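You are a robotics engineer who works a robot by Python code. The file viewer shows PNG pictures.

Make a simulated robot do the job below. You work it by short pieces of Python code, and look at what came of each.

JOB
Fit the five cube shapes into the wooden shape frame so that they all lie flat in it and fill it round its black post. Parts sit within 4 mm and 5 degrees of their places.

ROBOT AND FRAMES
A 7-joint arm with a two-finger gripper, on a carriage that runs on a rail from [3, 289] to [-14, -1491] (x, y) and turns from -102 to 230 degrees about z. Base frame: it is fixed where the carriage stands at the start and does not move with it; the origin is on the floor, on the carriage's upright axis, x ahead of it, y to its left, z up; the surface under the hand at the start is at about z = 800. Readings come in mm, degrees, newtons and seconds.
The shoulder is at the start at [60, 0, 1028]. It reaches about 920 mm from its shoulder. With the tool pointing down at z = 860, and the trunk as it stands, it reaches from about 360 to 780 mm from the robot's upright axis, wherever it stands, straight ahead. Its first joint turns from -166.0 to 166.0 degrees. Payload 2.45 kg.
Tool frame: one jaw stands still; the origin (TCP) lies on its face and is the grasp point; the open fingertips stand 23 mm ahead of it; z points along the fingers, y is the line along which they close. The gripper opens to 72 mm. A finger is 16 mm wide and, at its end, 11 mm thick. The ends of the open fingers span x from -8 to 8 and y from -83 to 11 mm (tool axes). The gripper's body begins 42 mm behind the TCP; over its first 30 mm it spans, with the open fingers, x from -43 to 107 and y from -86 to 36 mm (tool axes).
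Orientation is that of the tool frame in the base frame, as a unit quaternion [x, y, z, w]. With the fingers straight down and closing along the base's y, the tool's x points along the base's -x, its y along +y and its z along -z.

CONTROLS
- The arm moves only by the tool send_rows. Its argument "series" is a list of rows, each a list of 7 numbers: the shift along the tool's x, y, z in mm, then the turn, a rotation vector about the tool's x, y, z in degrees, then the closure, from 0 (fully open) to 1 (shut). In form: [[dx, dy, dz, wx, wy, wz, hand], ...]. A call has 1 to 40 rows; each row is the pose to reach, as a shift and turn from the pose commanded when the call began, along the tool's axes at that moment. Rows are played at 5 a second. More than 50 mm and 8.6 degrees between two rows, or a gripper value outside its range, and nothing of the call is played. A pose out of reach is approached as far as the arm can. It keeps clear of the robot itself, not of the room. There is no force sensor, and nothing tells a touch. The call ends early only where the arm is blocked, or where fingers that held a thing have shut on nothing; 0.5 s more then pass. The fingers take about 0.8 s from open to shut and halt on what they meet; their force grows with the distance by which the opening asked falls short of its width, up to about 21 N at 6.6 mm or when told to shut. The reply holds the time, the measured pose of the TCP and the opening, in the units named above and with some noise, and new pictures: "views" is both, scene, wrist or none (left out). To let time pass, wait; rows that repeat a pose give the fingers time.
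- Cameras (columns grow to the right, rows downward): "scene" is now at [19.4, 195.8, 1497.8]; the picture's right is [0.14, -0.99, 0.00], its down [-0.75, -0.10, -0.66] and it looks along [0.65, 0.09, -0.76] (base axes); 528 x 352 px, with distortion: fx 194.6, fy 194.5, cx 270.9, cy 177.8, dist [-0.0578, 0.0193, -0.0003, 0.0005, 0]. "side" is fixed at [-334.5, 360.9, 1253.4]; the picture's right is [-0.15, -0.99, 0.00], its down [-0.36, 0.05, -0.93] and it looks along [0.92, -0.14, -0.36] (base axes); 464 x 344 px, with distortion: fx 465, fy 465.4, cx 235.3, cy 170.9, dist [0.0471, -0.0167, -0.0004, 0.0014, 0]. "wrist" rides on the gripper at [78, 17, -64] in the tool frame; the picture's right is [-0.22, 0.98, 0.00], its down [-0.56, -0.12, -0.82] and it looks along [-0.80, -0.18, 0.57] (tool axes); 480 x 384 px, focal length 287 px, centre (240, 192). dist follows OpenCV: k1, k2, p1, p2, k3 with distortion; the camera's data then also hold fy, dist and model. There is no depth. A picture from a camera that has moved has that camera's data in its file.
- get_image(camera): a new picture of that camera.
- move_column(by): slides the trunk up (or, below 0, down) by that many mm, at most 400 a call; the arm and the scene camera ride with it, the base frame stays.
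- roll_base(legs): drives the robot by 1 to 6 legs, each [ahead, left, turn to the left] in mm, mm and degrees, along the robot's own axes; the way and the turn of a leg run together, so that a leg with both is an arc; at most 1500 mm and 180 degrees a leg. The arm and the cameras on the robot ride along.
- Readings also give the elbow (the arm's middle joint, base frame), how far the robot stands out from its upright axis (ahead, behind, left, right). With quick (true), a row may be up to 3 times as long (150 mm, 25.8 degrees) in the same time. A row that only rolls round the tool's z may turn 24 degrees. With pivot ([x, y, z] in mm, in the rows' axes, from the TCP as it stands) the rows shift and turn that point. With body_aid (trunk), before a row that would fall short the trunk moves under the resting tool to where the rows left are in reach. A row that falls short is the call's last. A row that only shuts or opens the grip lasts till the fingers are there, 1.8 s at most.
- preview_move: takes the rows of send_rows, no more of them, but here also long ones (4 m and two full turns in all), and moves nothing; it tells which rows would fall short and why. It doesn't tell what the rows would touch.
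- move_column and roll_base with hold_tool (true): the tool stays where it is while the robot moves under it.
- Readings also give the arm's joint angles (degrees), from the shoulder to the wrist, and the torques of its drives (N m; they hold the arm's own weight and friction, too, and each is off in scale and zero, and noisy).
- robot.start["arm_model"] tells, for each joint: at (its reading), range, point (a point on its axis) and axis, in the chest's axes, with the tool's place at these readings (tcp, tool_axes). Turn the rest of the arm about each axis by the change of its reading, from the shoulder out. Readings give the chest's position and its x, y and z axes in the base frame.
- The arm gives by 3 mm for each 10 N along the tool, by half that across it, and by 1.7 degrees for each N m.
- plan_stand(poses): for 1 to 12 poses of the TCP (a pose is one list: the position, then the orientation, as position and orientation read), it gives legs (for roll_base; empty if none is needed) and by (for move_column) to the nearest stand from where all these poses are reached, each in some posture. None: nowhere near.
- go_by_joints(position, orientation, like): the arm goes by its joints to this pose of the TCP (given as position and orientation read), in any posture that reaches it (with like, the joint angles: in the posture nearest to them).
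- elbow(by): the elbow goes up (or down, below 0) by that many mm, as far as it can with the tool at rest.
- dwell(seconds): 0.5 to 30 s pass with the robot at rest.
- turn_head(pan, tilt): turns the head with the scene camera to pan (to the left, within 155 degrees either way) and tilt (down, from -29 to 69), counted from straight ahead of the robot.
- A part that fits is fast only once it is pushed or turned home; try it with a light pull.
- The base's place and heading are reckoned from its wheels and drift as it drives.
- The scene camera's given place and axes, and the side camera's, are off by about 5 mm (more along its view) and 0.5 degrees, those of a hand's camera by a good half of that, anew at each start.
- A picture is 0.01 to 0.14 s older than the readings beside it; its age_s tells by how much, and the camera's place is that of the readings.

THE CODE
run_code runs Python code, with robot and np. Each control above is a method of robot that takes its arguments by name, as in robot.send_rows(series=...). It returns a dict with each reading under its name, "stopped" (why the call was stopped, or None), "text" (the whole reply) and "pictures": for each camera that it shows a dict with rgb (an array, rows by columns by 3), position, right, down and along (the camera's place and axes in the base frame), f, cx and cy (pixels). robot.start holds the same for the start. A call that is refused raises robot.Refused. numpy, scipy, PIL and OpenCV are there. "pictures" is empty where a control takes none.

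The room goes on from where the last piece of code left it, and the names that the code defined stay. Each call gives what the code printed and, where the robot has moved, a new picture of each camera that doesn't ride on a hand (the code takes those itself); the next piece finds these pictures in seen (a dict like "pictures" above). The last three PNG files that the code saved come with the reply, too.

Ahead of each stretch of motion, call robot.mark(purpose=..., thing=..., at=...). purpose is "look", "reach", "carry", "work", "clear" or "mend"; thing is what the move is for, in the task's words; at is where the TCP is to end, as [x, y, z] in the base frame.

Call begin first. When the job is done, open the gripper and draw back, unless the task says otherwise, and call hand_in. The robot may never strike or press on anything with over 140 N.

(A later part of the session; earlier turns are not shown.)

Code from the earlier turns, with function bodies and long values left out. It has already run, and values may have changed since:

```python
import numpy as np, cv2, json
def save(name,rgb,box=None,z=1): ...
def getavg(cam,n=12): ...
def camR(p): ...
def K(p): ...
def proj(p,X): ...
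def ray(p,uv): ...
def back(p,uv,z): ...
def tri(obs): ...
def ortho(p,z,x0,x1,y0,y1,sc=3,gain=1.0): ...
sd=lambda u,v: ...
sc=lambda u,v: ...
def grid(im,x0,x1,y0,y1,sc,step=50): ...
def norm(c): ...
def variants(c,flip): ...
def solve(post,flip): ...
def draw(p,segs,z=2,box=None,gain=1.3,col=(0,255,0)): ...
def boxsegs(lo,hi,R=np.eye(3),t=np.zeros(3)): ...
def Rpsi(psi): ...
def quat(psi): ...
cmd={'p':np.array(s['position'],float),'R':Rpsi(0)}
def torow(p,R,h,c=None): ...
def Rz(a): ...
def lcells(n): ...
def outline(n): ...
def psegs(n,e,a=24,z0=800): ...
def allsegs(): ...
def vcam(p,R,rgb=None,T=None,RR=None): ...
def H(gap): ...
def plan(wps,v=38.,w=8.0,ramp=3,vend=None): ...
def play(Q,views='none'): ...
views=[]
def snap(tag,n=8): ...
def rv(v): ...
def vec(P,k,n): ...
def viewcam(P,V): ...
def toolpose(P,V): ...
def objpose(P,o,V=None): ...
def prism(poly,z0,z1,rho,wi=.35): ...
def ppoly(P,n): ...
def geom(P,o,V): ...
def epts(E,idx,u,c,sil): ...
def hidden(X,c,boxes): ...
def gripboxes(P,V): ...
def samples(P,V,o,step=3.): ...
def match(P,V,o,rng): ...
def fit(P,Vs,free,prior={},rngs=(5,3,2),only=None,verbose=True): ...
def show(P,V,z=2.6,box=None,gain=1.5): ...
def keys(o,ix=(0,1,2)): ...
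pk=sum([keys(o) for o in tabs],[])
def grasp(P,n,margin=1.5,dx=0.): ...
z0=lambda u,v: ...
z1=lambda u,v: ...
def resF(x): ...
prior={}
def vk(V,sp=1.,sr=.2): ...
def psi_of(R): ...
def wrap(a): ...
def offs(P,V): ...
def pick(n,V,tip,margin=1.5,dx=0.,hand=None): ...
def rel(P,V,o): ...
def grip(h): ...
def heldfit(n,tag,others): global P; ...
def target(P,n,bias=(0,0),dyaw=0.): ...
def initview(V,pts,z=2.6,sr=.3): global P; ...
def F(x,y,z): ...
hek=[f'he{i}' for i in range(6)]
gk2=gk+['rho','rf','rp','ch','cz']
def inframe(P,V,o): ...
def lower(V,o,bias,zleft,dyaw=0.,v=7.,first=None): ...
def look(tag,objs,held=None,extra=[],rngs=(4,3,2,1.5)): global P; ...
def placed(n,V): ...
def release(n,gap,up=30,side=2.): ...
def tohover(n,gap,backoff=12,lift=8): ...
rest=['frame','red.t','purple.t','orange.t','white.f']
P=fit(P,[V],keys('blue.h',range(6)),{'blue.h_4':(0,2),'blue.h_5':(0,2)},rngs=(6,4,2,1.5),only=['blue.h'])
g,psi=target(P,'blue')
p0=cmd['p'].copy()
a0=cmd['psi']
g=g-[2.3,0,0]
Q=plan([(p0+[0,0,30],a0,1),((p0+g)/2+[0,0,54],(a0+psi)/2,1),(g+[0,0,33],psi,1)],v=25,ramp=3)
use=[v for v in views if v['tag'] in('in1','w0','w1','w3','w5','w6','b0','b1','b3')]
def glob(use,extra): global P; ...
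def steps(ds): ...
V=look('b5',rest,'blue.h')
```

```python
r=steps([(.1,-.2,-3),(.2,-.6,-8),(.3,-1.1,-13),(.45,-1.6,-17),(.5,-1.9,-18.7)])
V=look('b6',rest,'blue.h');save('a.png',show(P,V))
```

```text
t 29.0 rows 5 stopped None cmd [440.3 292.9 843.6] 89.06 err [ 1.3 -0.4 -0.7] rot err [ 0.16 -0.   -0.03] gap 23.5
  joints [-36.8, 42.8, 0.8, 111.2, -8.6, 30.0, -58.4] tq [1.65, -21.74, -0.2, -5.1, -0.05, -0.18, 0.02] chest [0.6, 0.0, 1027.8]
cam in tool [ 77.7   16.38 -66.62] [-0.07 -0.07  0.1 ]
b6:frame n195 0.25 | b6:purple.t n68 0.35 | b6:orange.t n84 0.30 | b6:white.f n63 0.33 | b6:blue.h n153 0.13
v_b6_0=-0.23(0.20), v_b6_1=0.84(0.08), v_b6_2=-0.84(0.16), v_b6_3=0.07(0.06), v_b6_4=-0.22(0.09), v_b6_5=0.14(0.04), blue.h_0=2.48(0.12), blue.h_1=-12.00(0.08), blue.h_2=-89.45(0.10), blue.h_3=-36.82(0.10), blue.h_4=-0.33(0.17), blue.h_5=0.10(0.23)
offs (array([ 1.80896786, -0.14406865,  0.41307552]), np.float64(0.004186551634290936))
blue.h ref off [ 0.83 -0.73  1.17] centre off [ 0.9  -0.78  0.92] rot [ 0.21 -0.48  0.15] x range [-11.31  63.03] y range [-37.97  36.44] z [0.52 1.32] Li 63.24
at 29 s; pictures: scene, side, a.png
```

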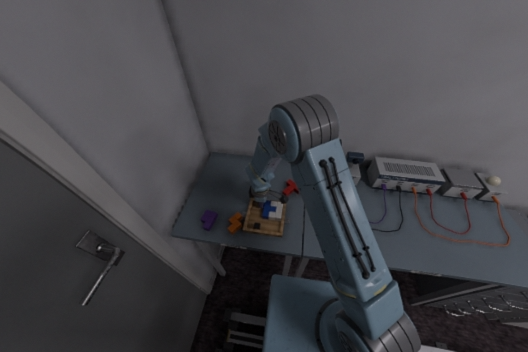

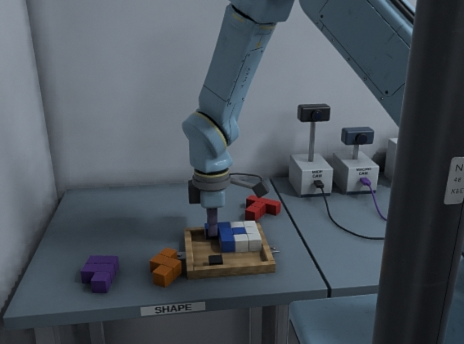

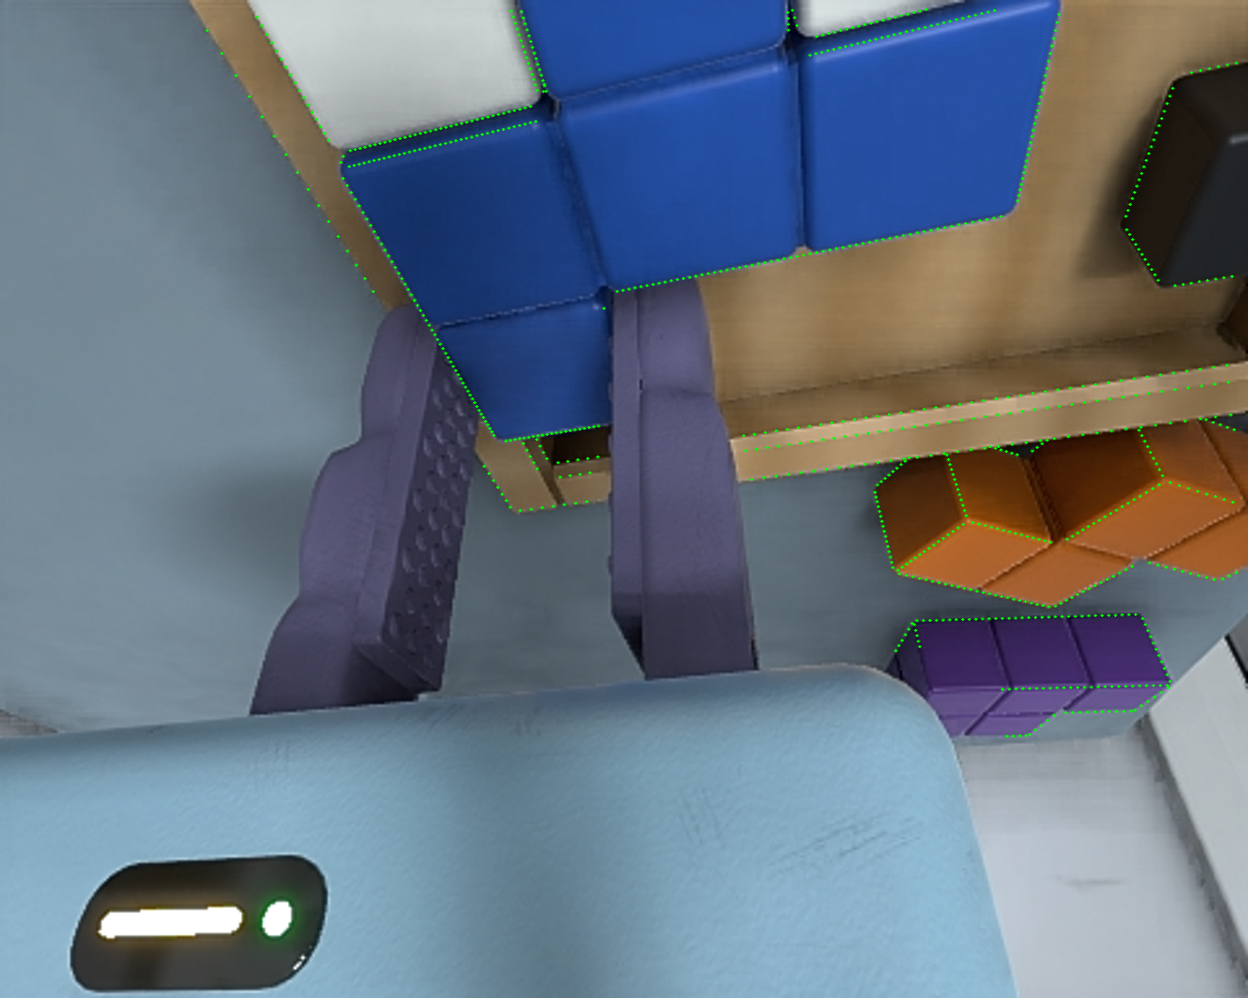

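```python
def release(n,gap,up=26,side=2.,pre=None):
    p0=cmd['p'].copy();y=cmd['R'][:,1];a=cmd['psi'];h=H(gap);Q=[]
    if pre is not None:p0=p0+pre;Q=[[*p0,a,cmd['h']]]
    robot.mark(purpose='clear',thing=n+' cube shape',at=[float(x) for x in p0+y*side+[0,0,up]])
    Q+=[[*p0,a,h],[*(p0+y*side*.8+[0,0,.5]),a,h],[*(p0+y*side+[0,0,6]),a,h],[*(p0+y*side+[0,0,up*.55]),a,h],[*(p0+y*side+[0,0,up]),a,h]]
    return play(np.array(Q))
placed('blue',V)
r=release('blue',36,pre=np.array([0,-.3,-.6]))
rest=['frame','red.t','purple.t','orange.t','white.f','blue.f']
V=look('b7',rest,extra=keys('blue.f'));inframe(P,V,'blue.f');save('a.png',show(P,V))
r=tohover('orange',57,backoff=8)
V=look('o0',rest,rngs=(8,5,3,2));save('b.png',show(P,V))
```

```text
t 30.8 rows 6 stopped None cmd [438.3 292.7 869. ] 89.06 err [ 1.5 -1.6  0.9] rot err [ 0.16 -0.   -0.03] gap 35.7
  joints [-36.8, 39.6, 0.9, 111.7, -9.5, 33.2, -59.0] tq [1.6, -20.21, 0.34, -5.86, -0.04, -0.04, 0.03] chest [0.6, 0.0, 1027.8]
cam in tool [ 77.44  18.19 -65.42] [-0.07 -0.19 -0.  ]
b7:frame n248 0.08 | b7:purple.t n87 0.21 | b7:orange.t n132 0.22 | b7:white.f n24 1.99 | b7:blue.f n105 0.08
v_b7_0=0.87(0.25), v_b7_1=0.24(0.16), v_b7_2=-0.77(0.12), v_b7_3=-0.12(0.05), v_b7_4=-0.07(0.08), v_b7_5=-0.12(0.04), blue.f_0=454.33(0.09), blue.f_1=294.42(0.13), blue.f_2=-0.43(0.13)
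offs (array([ 1.33281606, -1.69784568,  0.76240139]), np.float64(-0.14980921903134004))
blue.f ref off [ 0.93 -1.59  0.  ] centre off [ 0.98 -1.63  0.  ] rot [0.   0.   0.11] x range [-11.22  63.1 ] y range [-38.8   35.57] z [0. 0.] Li 63.24
t 32.5 rows 6 stopped None cmd [343.6 395.  861.9] 54.5 err [ 1.3 -1.1  0.3] rot err [0.1  0.05 0.01] gap 57.2
  joints [-61.6, 41.5, -10.3, 109.9, 5.2, 34.4, -21.6] tq [1.37, -21.6, -1.08, -5.15, 0.04, -0.09, 0.09] chest [-0.7, -0.8, 1028.0]
cam in tool [ 76.08  17.68 -64.74] [-0.06 -0.11  0.07]
o0:frame n137 0.15 | o0:purple.t n138 0.30 | o0:orange.t n193 0.15
v_o0_0=0.03(0.16), v_o0_1=-0.94(0.13), v_o0_2=-0.14(0.19), v_o0_3=0.11(0.06), v_o0_4=-0.08(0.08), v_o0_5=-0.05(0.04)
offs (array([ 1.53648539, -0.70907354,  0.2872124 ]), np.float64(-0.10731289032827362))
at 32 s; pictures: scene, side, a.png, b.png
```

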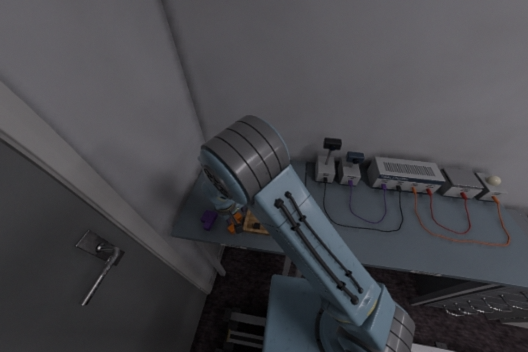

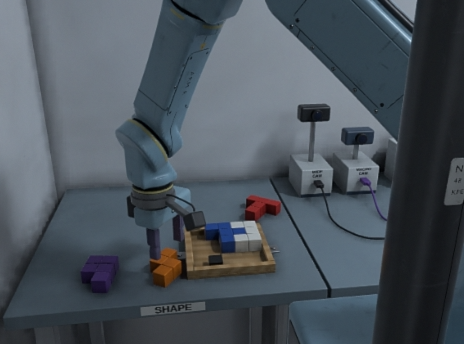

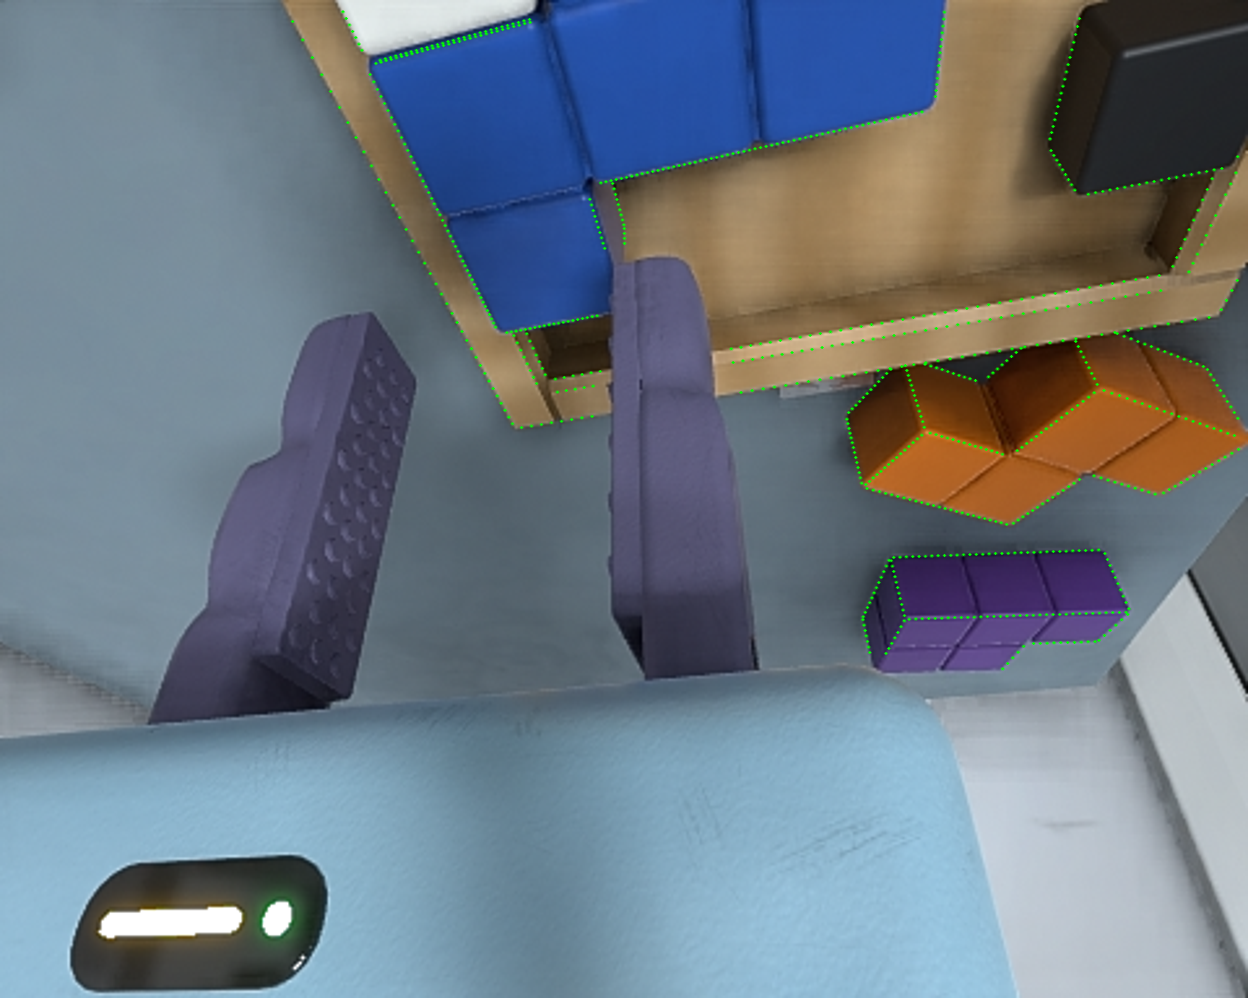

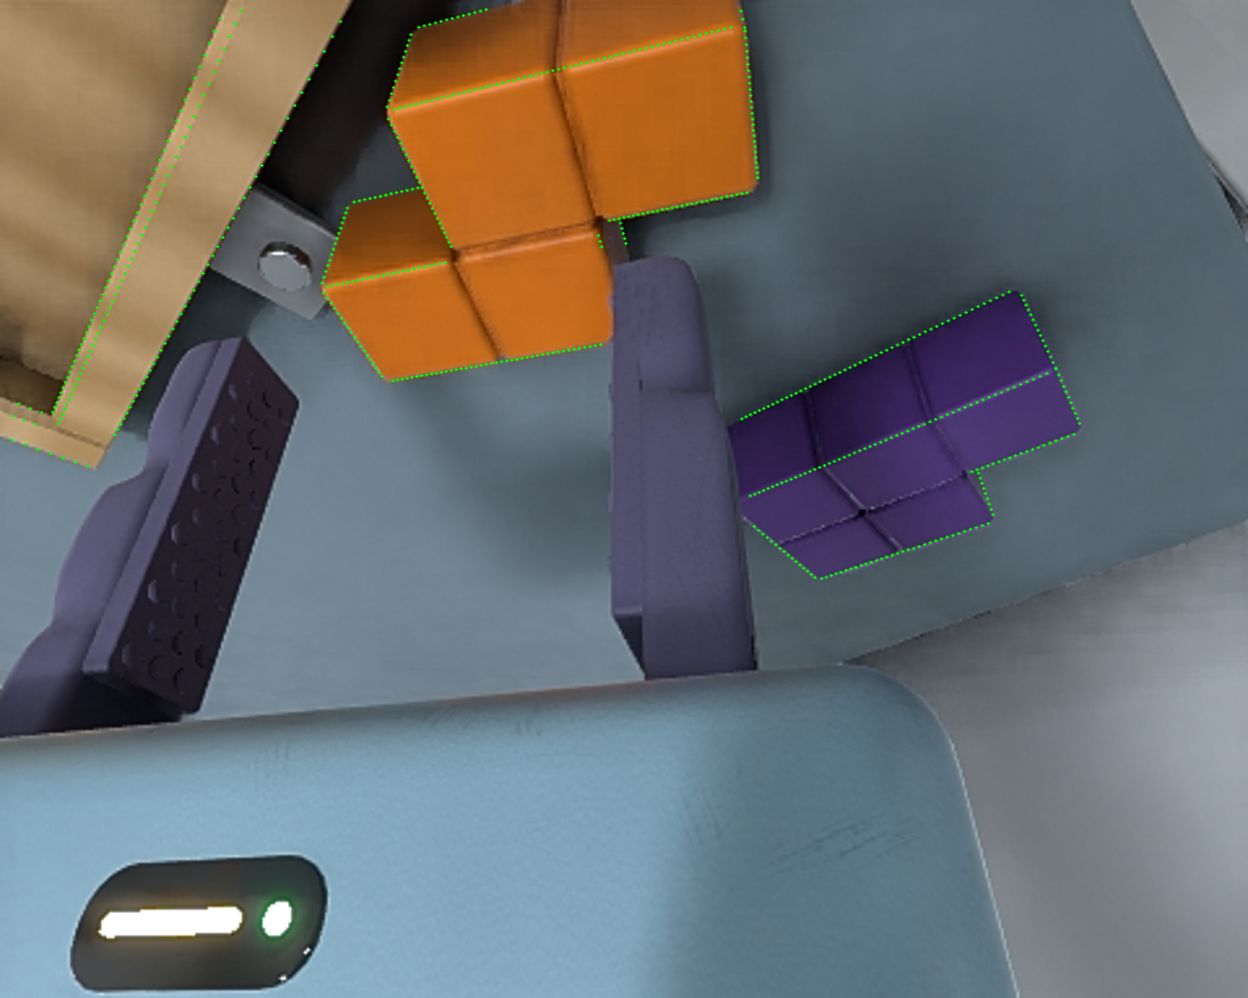

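```python
P=fit(P,[V],keys('orange.t'),{},rngs=(2,1.5),only=['orange.t'])
r=pick('orange',V,13.8,1.6,1.0)
V=look('o1',rest);print(np.round(rel(P,V,'orange.t'),2));save('a.png',show(P,V))
```

```text
o0:orange.t n190 0.16
orange.t_0=362.45(0.06), orange.t_1=393.30(0.05), orange.t_2=-35.45(0.10)
[[3.458e+02 3.982e+02 8.591e+02 5.460e+01 2.000e-01]
 [3.486e+02 4.017e+02 8.509e+02 5.470e+01 2.000e-01]
 [3.492e+02 4.014e+02 8.413e+02 5.470e+01 2.000e-01]
 [3.493e+02 4.011e+02 8.364e+02 5.470e+01 2.000e-01]]
t 33.7 rows 4 stopped None cmd [349.3 401.1 836.4] 54.66 err [ 2.7 -1.6 -0. ] rot err [ 0.1   0.05 -0.15] gap 57.2
  joints [-60.5, 45.2, -9.2, 108.1, 6.2, 32.1, -21.6] tq [1.67, -22.14, -1.32, -4.89, 0.0, -0.05, 0.01] chest [-0.5, -0.7, 1028.0]
cam in tool [ 76.74  17.58 -65.04] [-0.04 -0.21 -0.04]
o1:frame n56 0.52 | o1:purple.t n155 0.30 | o1:orange.t n239 0.18
v_o1_0=0.14(0.15), v_o1_1=0.08(0.09), v_o1_2=-0.65(0.13), v_o1_3=0.05(0.04), v_o1_4=0.07(0.09), v_o1_5=-0.04(0.04)
offs (array([ 2.58802828, -0.68376861, -0.29714622]), np.float64(-0.1440073932100745))
[  0.22 -12.9  -89.96 -36.17  -0.23   0.26]
at 34 s; pictures: scene, side, a.png
```

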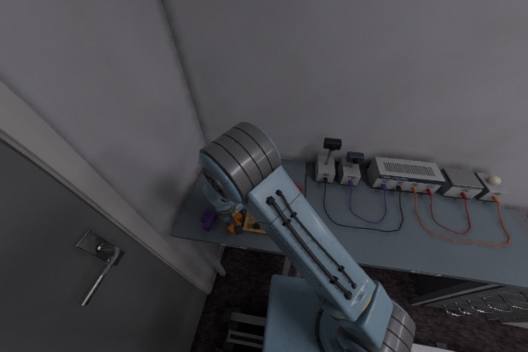

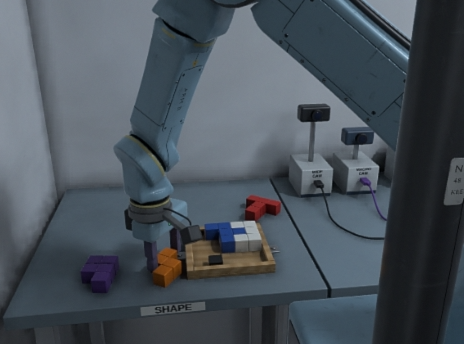

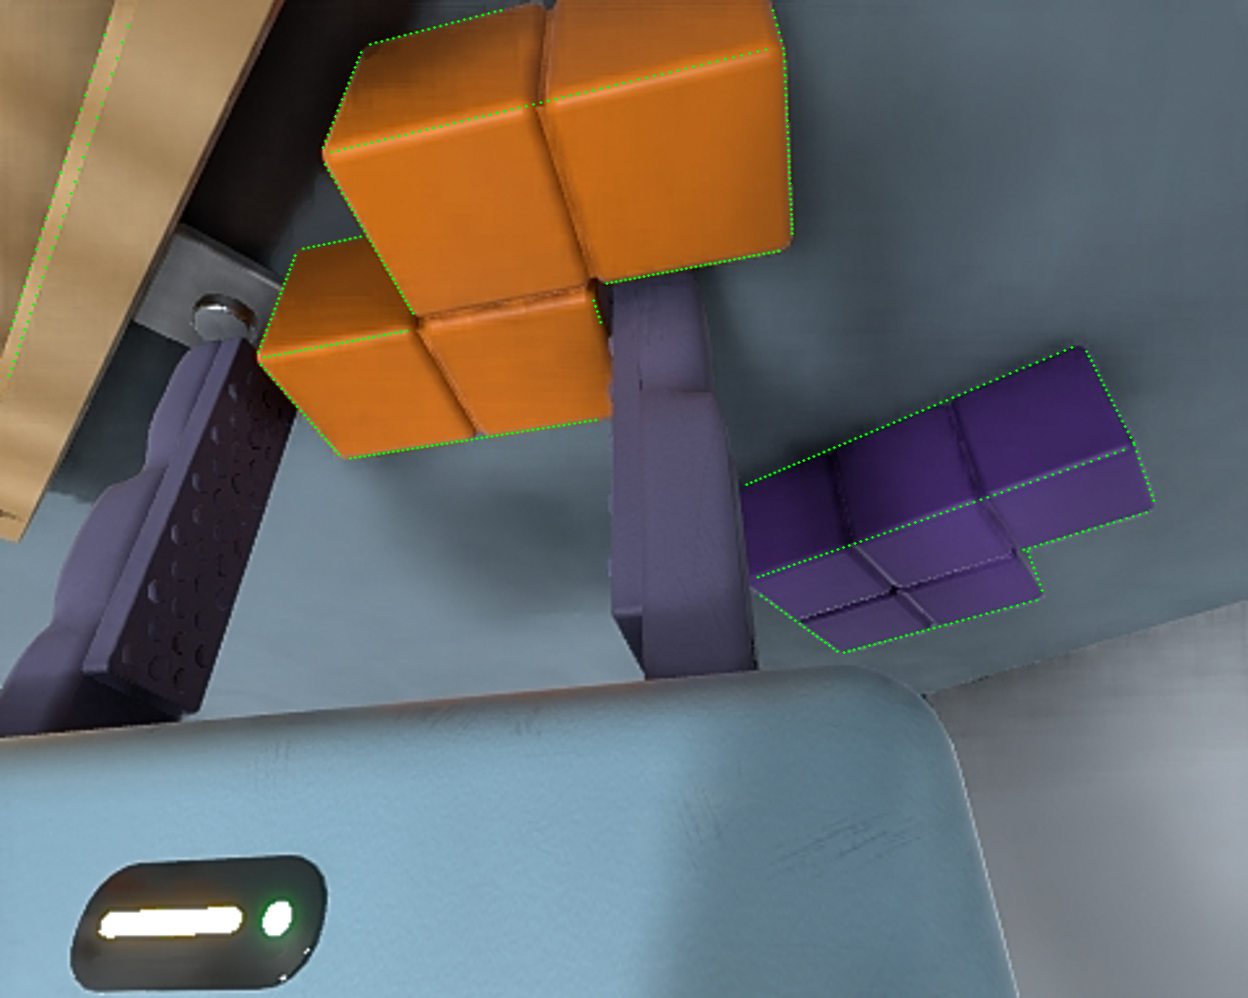

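```python
def carry(n,bias,off,hz=31,top=50):
    g,psi=target(P,n,bias);print(g,psi)
    robot.mark(purpose='carry',thing=n+' cube shape',at=[float(x) for x in g])
    p0=cmd['p'].copy();a0=cmd['psi'];g=g-off
    Q=plan([(p0+[0,0,32],a0,1),((p0+g)/2+[0,0,top],(a0+psi)/2,1),(g+[0,0,hz],psi,1)],v=25,ramp=3)
    return play(Q)
r=grip(1.)
rest=['frame','red.t','purple.t','white.f','blue.f']
V=heldfit('orange','o2',rest)
if 45<r['finger_gap']<51:
    r=carry('orange',(-.2,-.1),np.array([2.2,-.6,.3]),top=42)
    V=look('o3',rest,'orange.h',rngs=(7,5,3,2,1.5))
save('a.png',show(P,V))
```

```text
t 34.9 rows 1 stopped None cmd [349.3 401.1 836.4] 54.66 err [ 2.6 -1.7 -0. ] rot err [ 0.1   0.05 -0.15] gap 48.6
  joints [-60.5, 45.2, -9.2, 108.1, 6.2, 32.1, -21.6] tq [1.53, -21.88, -1.33, -5.45, 0.02, -0.06, 0.02] chest [-0.6, -0.7, 1028.0]
cam in tool [ 76.74  17.58 -65.04] [-0.02 -0.21 -0.05]
o2:orange.h n234 0.20
orange.h_0=0.33(0.07), orange.h_1=-12.20(0.09), orange.h_2=-89.91(0.10), orange.h_3=-36.20(0.10), orange.h_4=-0.27(0.19), orange.h_5=0.25(0.20)
[416.28853739 320.9149713  842.25921591] 89.37139963749314
t 36.9 rows 8 stopped None cmd [414.1 321.5 873. ] 89.37 err [ 1.1  0.2 -2.3] rot err [ 0.24  0.24 -0.02] gap 48.6
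  joints [-41.6, 39.4, 0.4, 111.3, -8.7, 33.9, -56.0] tq [2.07, -20.7, 0.22, -6.11, -0.07, -0.12, 0.07] chest [-0.6, -0.6, 1028.0]
cam in tool [ 78.32  16.79 -65.66] [ 0.06 -0.08  0.11]
o3:frame n146 0.05 | o3:purple.t n121 0.17 | o3:blue.f n33 0.06 | o3:orange.h n204 0.13
v_o3_0=0.62(0.42), v_o3_1=0.29(0.12), v_o3_2=0.44(0.11), v_o3_3=-0.01(0.05), v_o3_4=0.09(0.14), v_o3_5=-0.10(0.05), orange.h_0=0.35(0.07), orange.h_1=-12.16(0.09), orange.h_2=-89.82(0.10), orange.h_3=-36.21(0.10), orange.h_4=-0.22(0.18), orange.h_5=0.22(0.21)
offs (array([ 2.186769  , -0.83819768, -0.97906593]), np.float64(-0.2312747250178404))
orange.h ref off [-0.42 -0.18 29.65] centre off [-0.45 -0.18 29.63] rot [ 0.09  0.05 -0.14] x range [-12.69  61.72] y range [12.57 61.96] z [29.59 29.68] Li 63.24
at 37 s; pictures: scene, side, a.png
```

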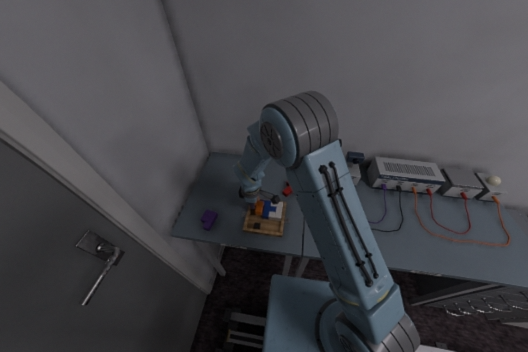

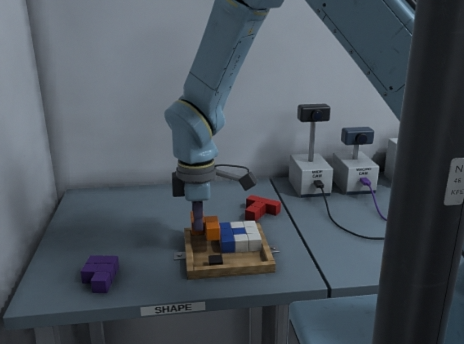

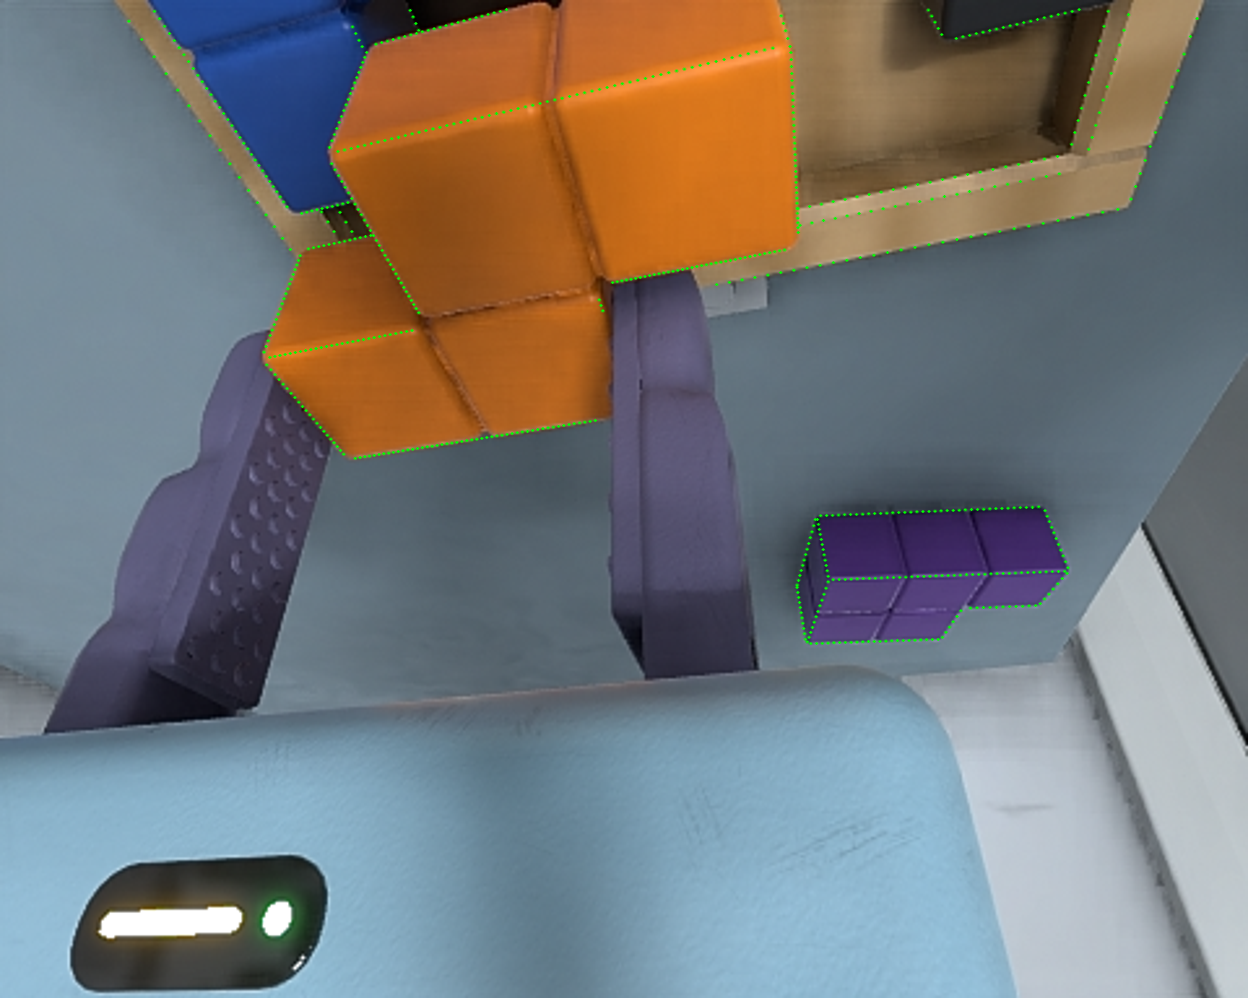

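```python
r=steps([(0,0,-2,.05),(0,0,-5.5,.1),(.1,-.1,-10,.14),(.2,-.2,-16,.14),(.4,-.3,-22,.14),(.9,-.6,-26.5,.14),(1.2,-.8,-28.8,.14)])
V=look('o4',rest,'orange.h');save('a.png',show(P,V))
```

```text
t 38.7 rows 7 stopped None cmd [415.3 320.7 844.2] 89.51 err [ 2.  -1.1 -1. ] rot err [ 0.24  0.24 -0.16] gap 48.6
  joints [-41.3, 42.7, 0.6, 111.4, -7.9, 30.1, -54.9] tq [2.03, -21.89, -0.08, -5.41, 0.01, -0.2, 0.02] chest [-0.6, -0.7, 1028.0]
cam in tool [ 77.62  17.   -65.46] [-0.02 -0.13  0.21]
o4:frame n163 0.10 | o4:purple.t n72 0.17 | o4:blue.f n113 0.09 | o4:orange.h n149 0.10
v_o4_0=0.05(0.26), v_o4_1=0.88(0.07), v_o4_2=0.38(0.09), v_o4_3=-0.05(0.05), v_o4_4=-0.02(0.10), v_o4_5=0.07(0.05), orange.h_0=0.34(0.11), orange.h_1=-12.14(0.11), orange.h_2=-89.84(0.12), orange.h_3=-36.17(0.11), orange.h_4=-0.12(0.20), orange.h_5=0.19(0.22)
offs (array([ 2.25063415, -0.80936902,  0.07499826]), np.float64(-0.3011787998747195))
orange.h ref off [ 0.85 -0.92  1.95] centre off [ 0.83 -0.92  1.93] rot [ 0.12  0.13 -0.1 ] x range [-11.39  62.97] y range [11.84 61.2 ] z [1.85 2.01] Li 63.24
at 39 s; pictures: scene, side, a.png
```

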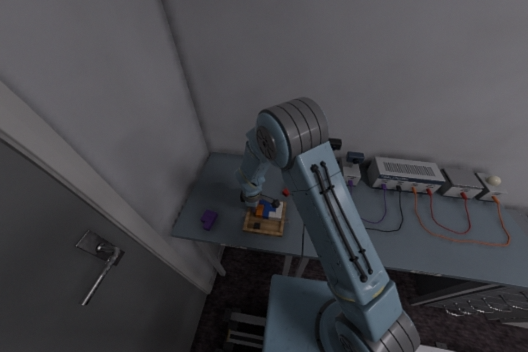

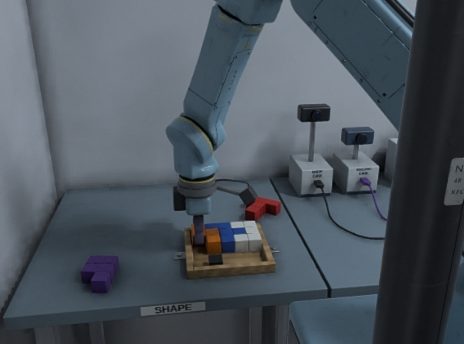

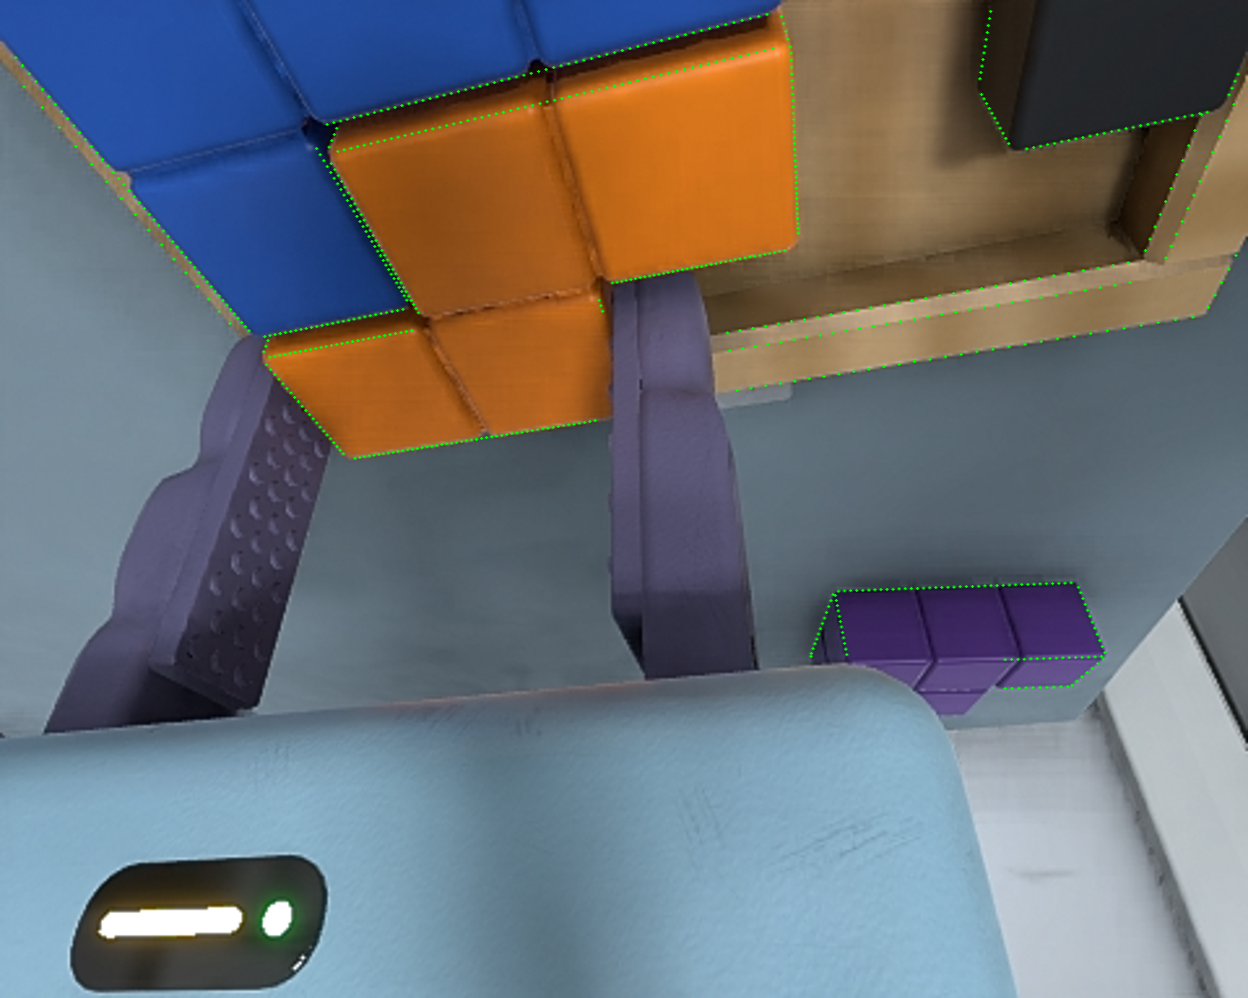

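```python
placed('orange',V)
r=release('orange',59,pre=np.array([.15,0,-1.7]))
rest=['frame','red.t','purple.t','white.f','blue.f','orange.f']
P['white.f_1']-=.3
V=look('o5',rest,extra=keys('orange.f'));inframe(P,V,'orange.f');save('a.png',show(P,V))
r=tohover('purple',59,backoff=8)
V=look('p0',rest,rngs=(8,5,3,2));save('b.png',show(P,V));print(r['elbow'])
```

```text
t 40.5 rows 6 stopped None cmd [413.4 320.7 868.5] 89.51 err [ 1.3 -0.4 -1.2] rot err [ 0.24  0.24 -0.16] gap 58.3
  joints [-41.5, 39.6, 0.7, 111.6, -8.9, 33.3, -55.4] tq [1.36, -20.85, 0.17, -5.47, -0.01, -0.09, 0.08] chest [-0.7, -0.7, 1028.0]
cam in tool [ 77.31  17.11 -67.65] [ 0.09 -0.17  0.16]
o5:frame n195 0.08 | o5:purple.t n120 0.22 | o5:blue.f n45 0.13 | o5:orange.f n132 0.16
v_o5_0=-0.35(0.25), v_o5_1=0.38(0.10), v_o5_2=-1.08(0.10), v_o5_3=-0.03(0.04), v_o5_4=0.00(0.08), v_o5_5=-0.01(0.04), orange.f_0=429.57(0.09), orange.f_1=320.22(0.08), orange.f_2=-0.51(0.13)
offs (array([ 1.14227232, -0.26697271,  0.73142341]), np.float64(-0.329724674863769))
orange.f ref off [ 0.89 -0.98  0.  ] centre off [ 0.9  -0.98  0.  ] rot [0.   0.   0.02] x range [-11.28  63.  ] y range [11.78 61.13] z [0. 0.] Li 63.24
t 42.3 rows 7 stopped None cmd [335.9 500.5 861.9] 79.88 err [1.3 1.2 1.8] rot err [-0.18 -0.15 -0.02] gap 58.3
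  joints [-64.0, 49.1, -4.5, 90.3, -7.6, 47.5, -34.7] tq [1.57, -24.93, -0.45, -6.47, 0.03, -0.17, 0.06] chest [-0.5, -0.8, 1028.0]
cam in tool [ 77.94  18.3  -64.46] [-0.05 -0.24  0.13]
p0:purple.t n165 0.11
v_p0_0=0.44(0.65), v_p0_1=-0.94(0.72), v_p0_2=-0.71(0.41), v_p0_3=0.32(0.32), v_p0_4=-0.11(0.28), v_p0_5=0.02(0.18)
offs (array([0.56716356, 0.16832097, 1.37656769]), np.float64(-0.13067160312886017))
[206.7, 297.8, 1264.4]
at 42 s; pictures: scene, side, a.png, b.png
```

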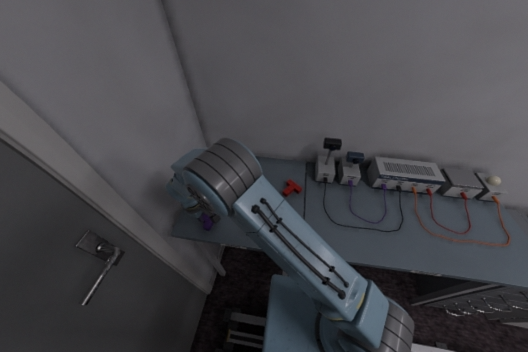

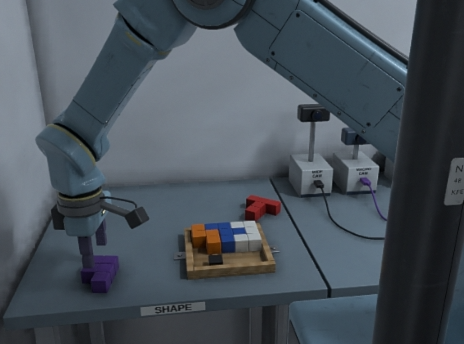

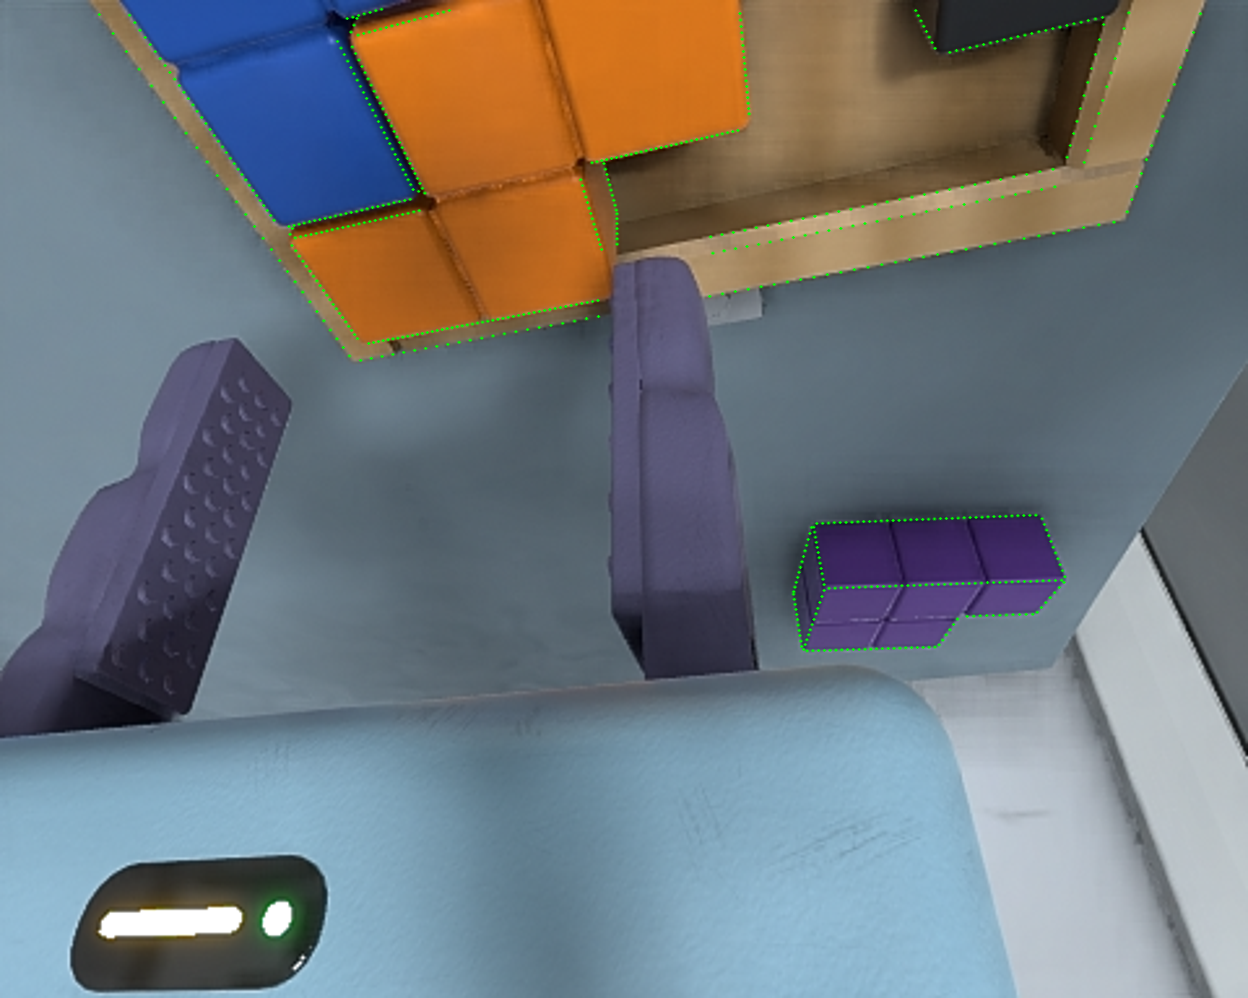

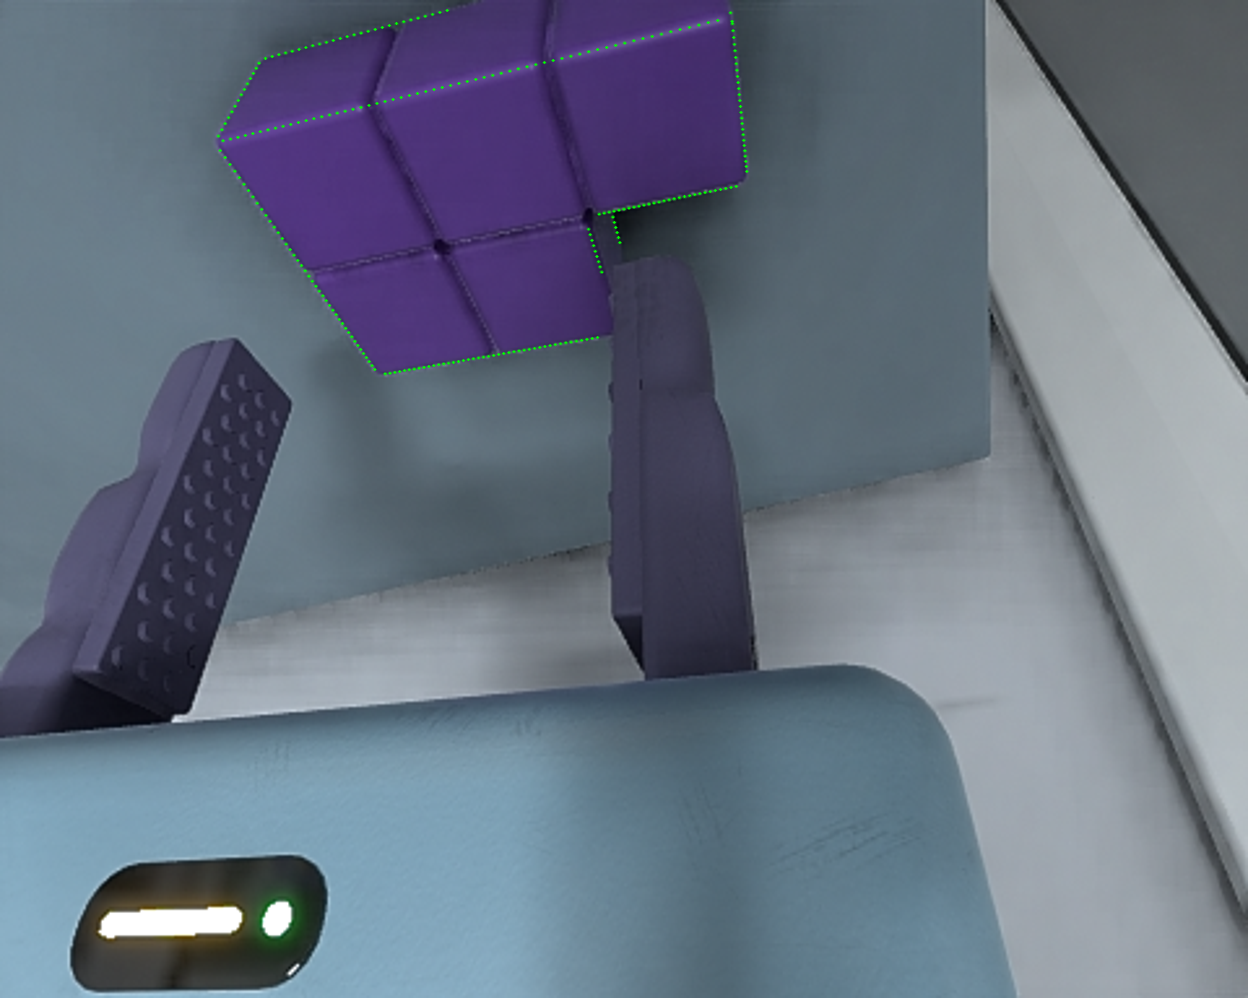

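```python
r=pick('purple',V,14.3,1.8,1.0)
V=look('p1',rest);print(np.round(rel(P,V,'purple.t'),2));save('a.png',show(P,V))
```

```text
[[3.371e+02 5.039e+02 8.587e+02 7.990e+01 2.000e-01]
 [3.389e+02 5.077e+02 8.503e+02 8.000e+01 2.000e-01]
 [3.396e+02 5.076e+02 8.407e+02 8.000e+01 2.000e-01]
 [3.397e+02 5.075e+02 8.358e+02 8.000e+01 2.000e-01]]
t 43.4 rows 4 stopped None cmd [339.7 507.5 835.8] 80.01 err [ 2.6 -0.1  1. ] rot err [-0.18 -0.15 -0.15] gap 58.3
  joints [-63.6, 52.7, -4.0, 88.2, -7.2, 45.7, -34.3] tq [1.49, -25.86, -0.72, -6.68, 0.01, -0.16, 0.09] chest [-0.5, -0.6, 1028.0]
cam in tool [ 77.58  17.46 -62.25] [-0.01 -0.25  0.01]
p1:purple.t n105 0.26
v_p1_0=1.48(2.73), v_p1_1=3.94(1.21), v_p1_2=-2.75(0.69), v_p1_3=-1.70(0.65), v_p1_4=-0.90(1.15), v_p1_5=-0.23(0.47)
offs (array([ 4.84870226,  1.5890946 , -5.6390744 ]), np.float64(-0.3758610184449651))
[ -0.36  -9.12   0.25 -30.53   1.35  -1.41]
at 43 s; pictures: scene, side, a.png
```

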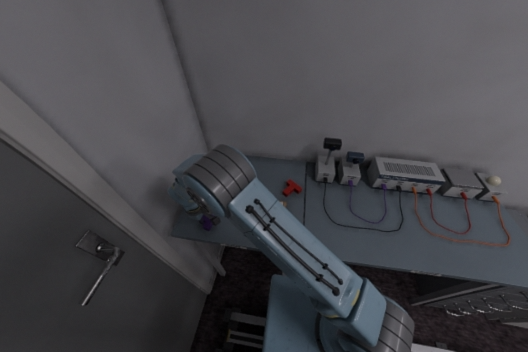

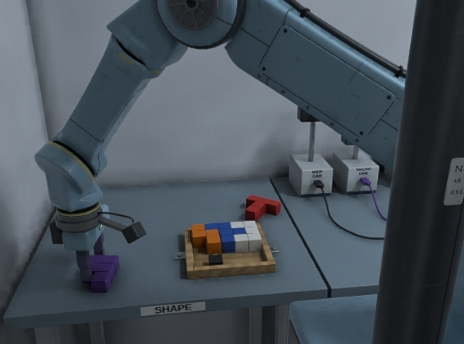

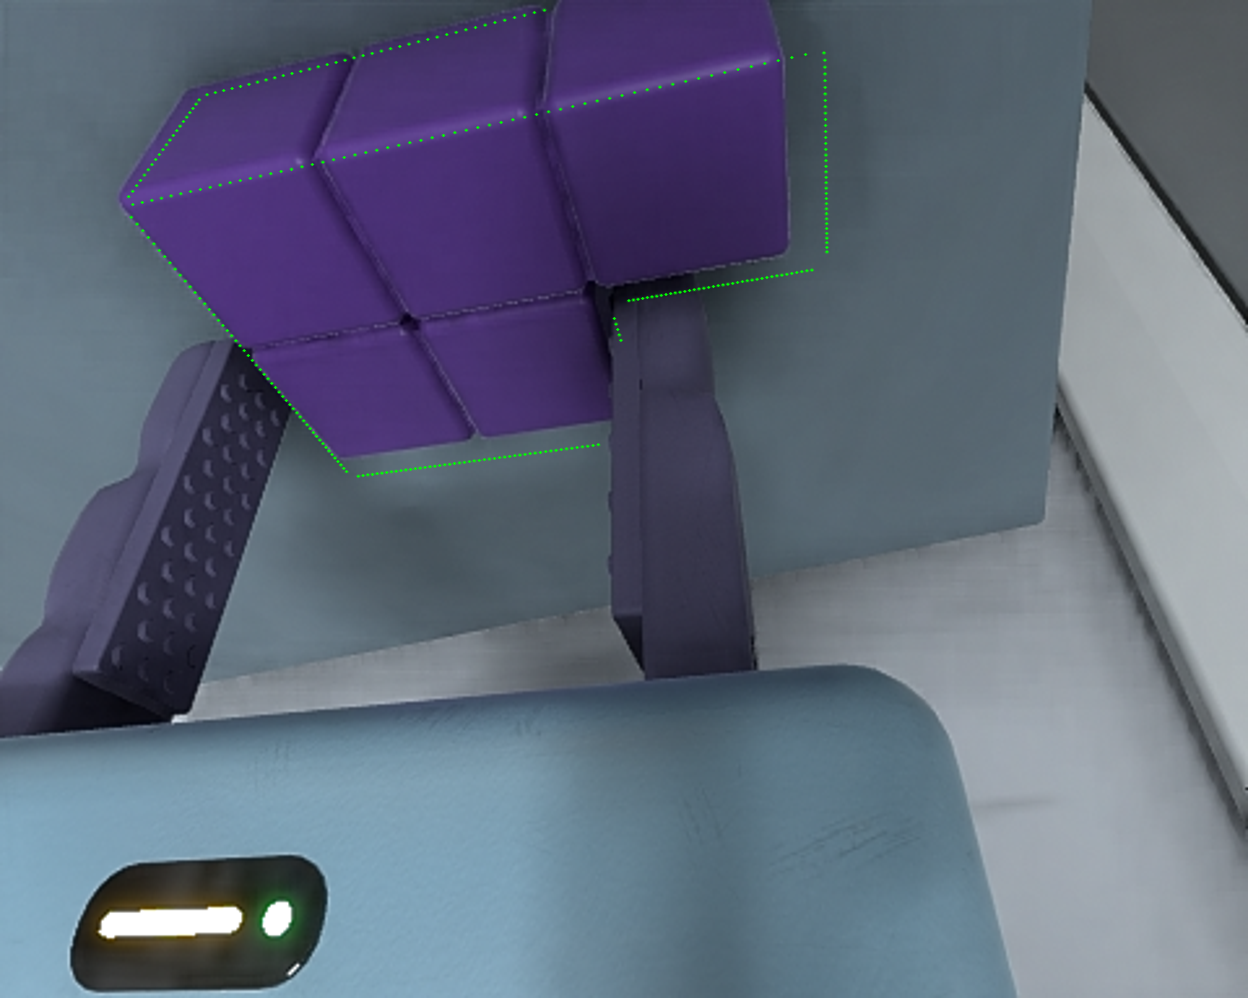

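```python
def refit(V,off,held=None,extra=[],rngs=(6,4,3,2,1.5)):
    global P
    ks=vk(V,1.5,.15)
    for k in ks:P[k]=0.
    d=off-offs(P,V)[0]
    for i in range(3):P[ks[i]]=d[i]
    pr=dict(prior)
    if held:
        for k in keys(held,range(6)):pr[k]=(P[k],.7)
    P=fit(P,[V],ks+(keys(held,range(6)) if held else [])+extra,pr,rngs=rngs)
    print('offs',offs(P,V))
    if held:inframe(P,V,held)
def look(tag,objs,held=None,extra=[],rngs=(6,4,3,2,1.5)):
    off=offs(P,views[-1])[0];V=snap(tag);V['objs']=objs+([held] if held else [])
    refit(V,off,held,extra,rngs);return V
refit(V,np.array([1.2,0,.5]));print(np.round(rel(P,V,'purple.t'),2));save('a.png',show(P,V))
```

```text
p1:purple.t n199 0.21
v_p1_0=-0.68(0.22), v_p1_1=0.83(0.22), v_p1_2=1.19(0.18), v_p1_3=-0.00(0.12), v_p1_4=-0.06(0.12), v_p1_5=0.32(0.10)
offs (array([ 1.08427666,  0.68518118, -0.13838049]), np.float64(0.15934807325709244))
[  0.26 -13.24  -0.29 -35.84   0.23   0.11]
at 43 s; pictures: a.png
```

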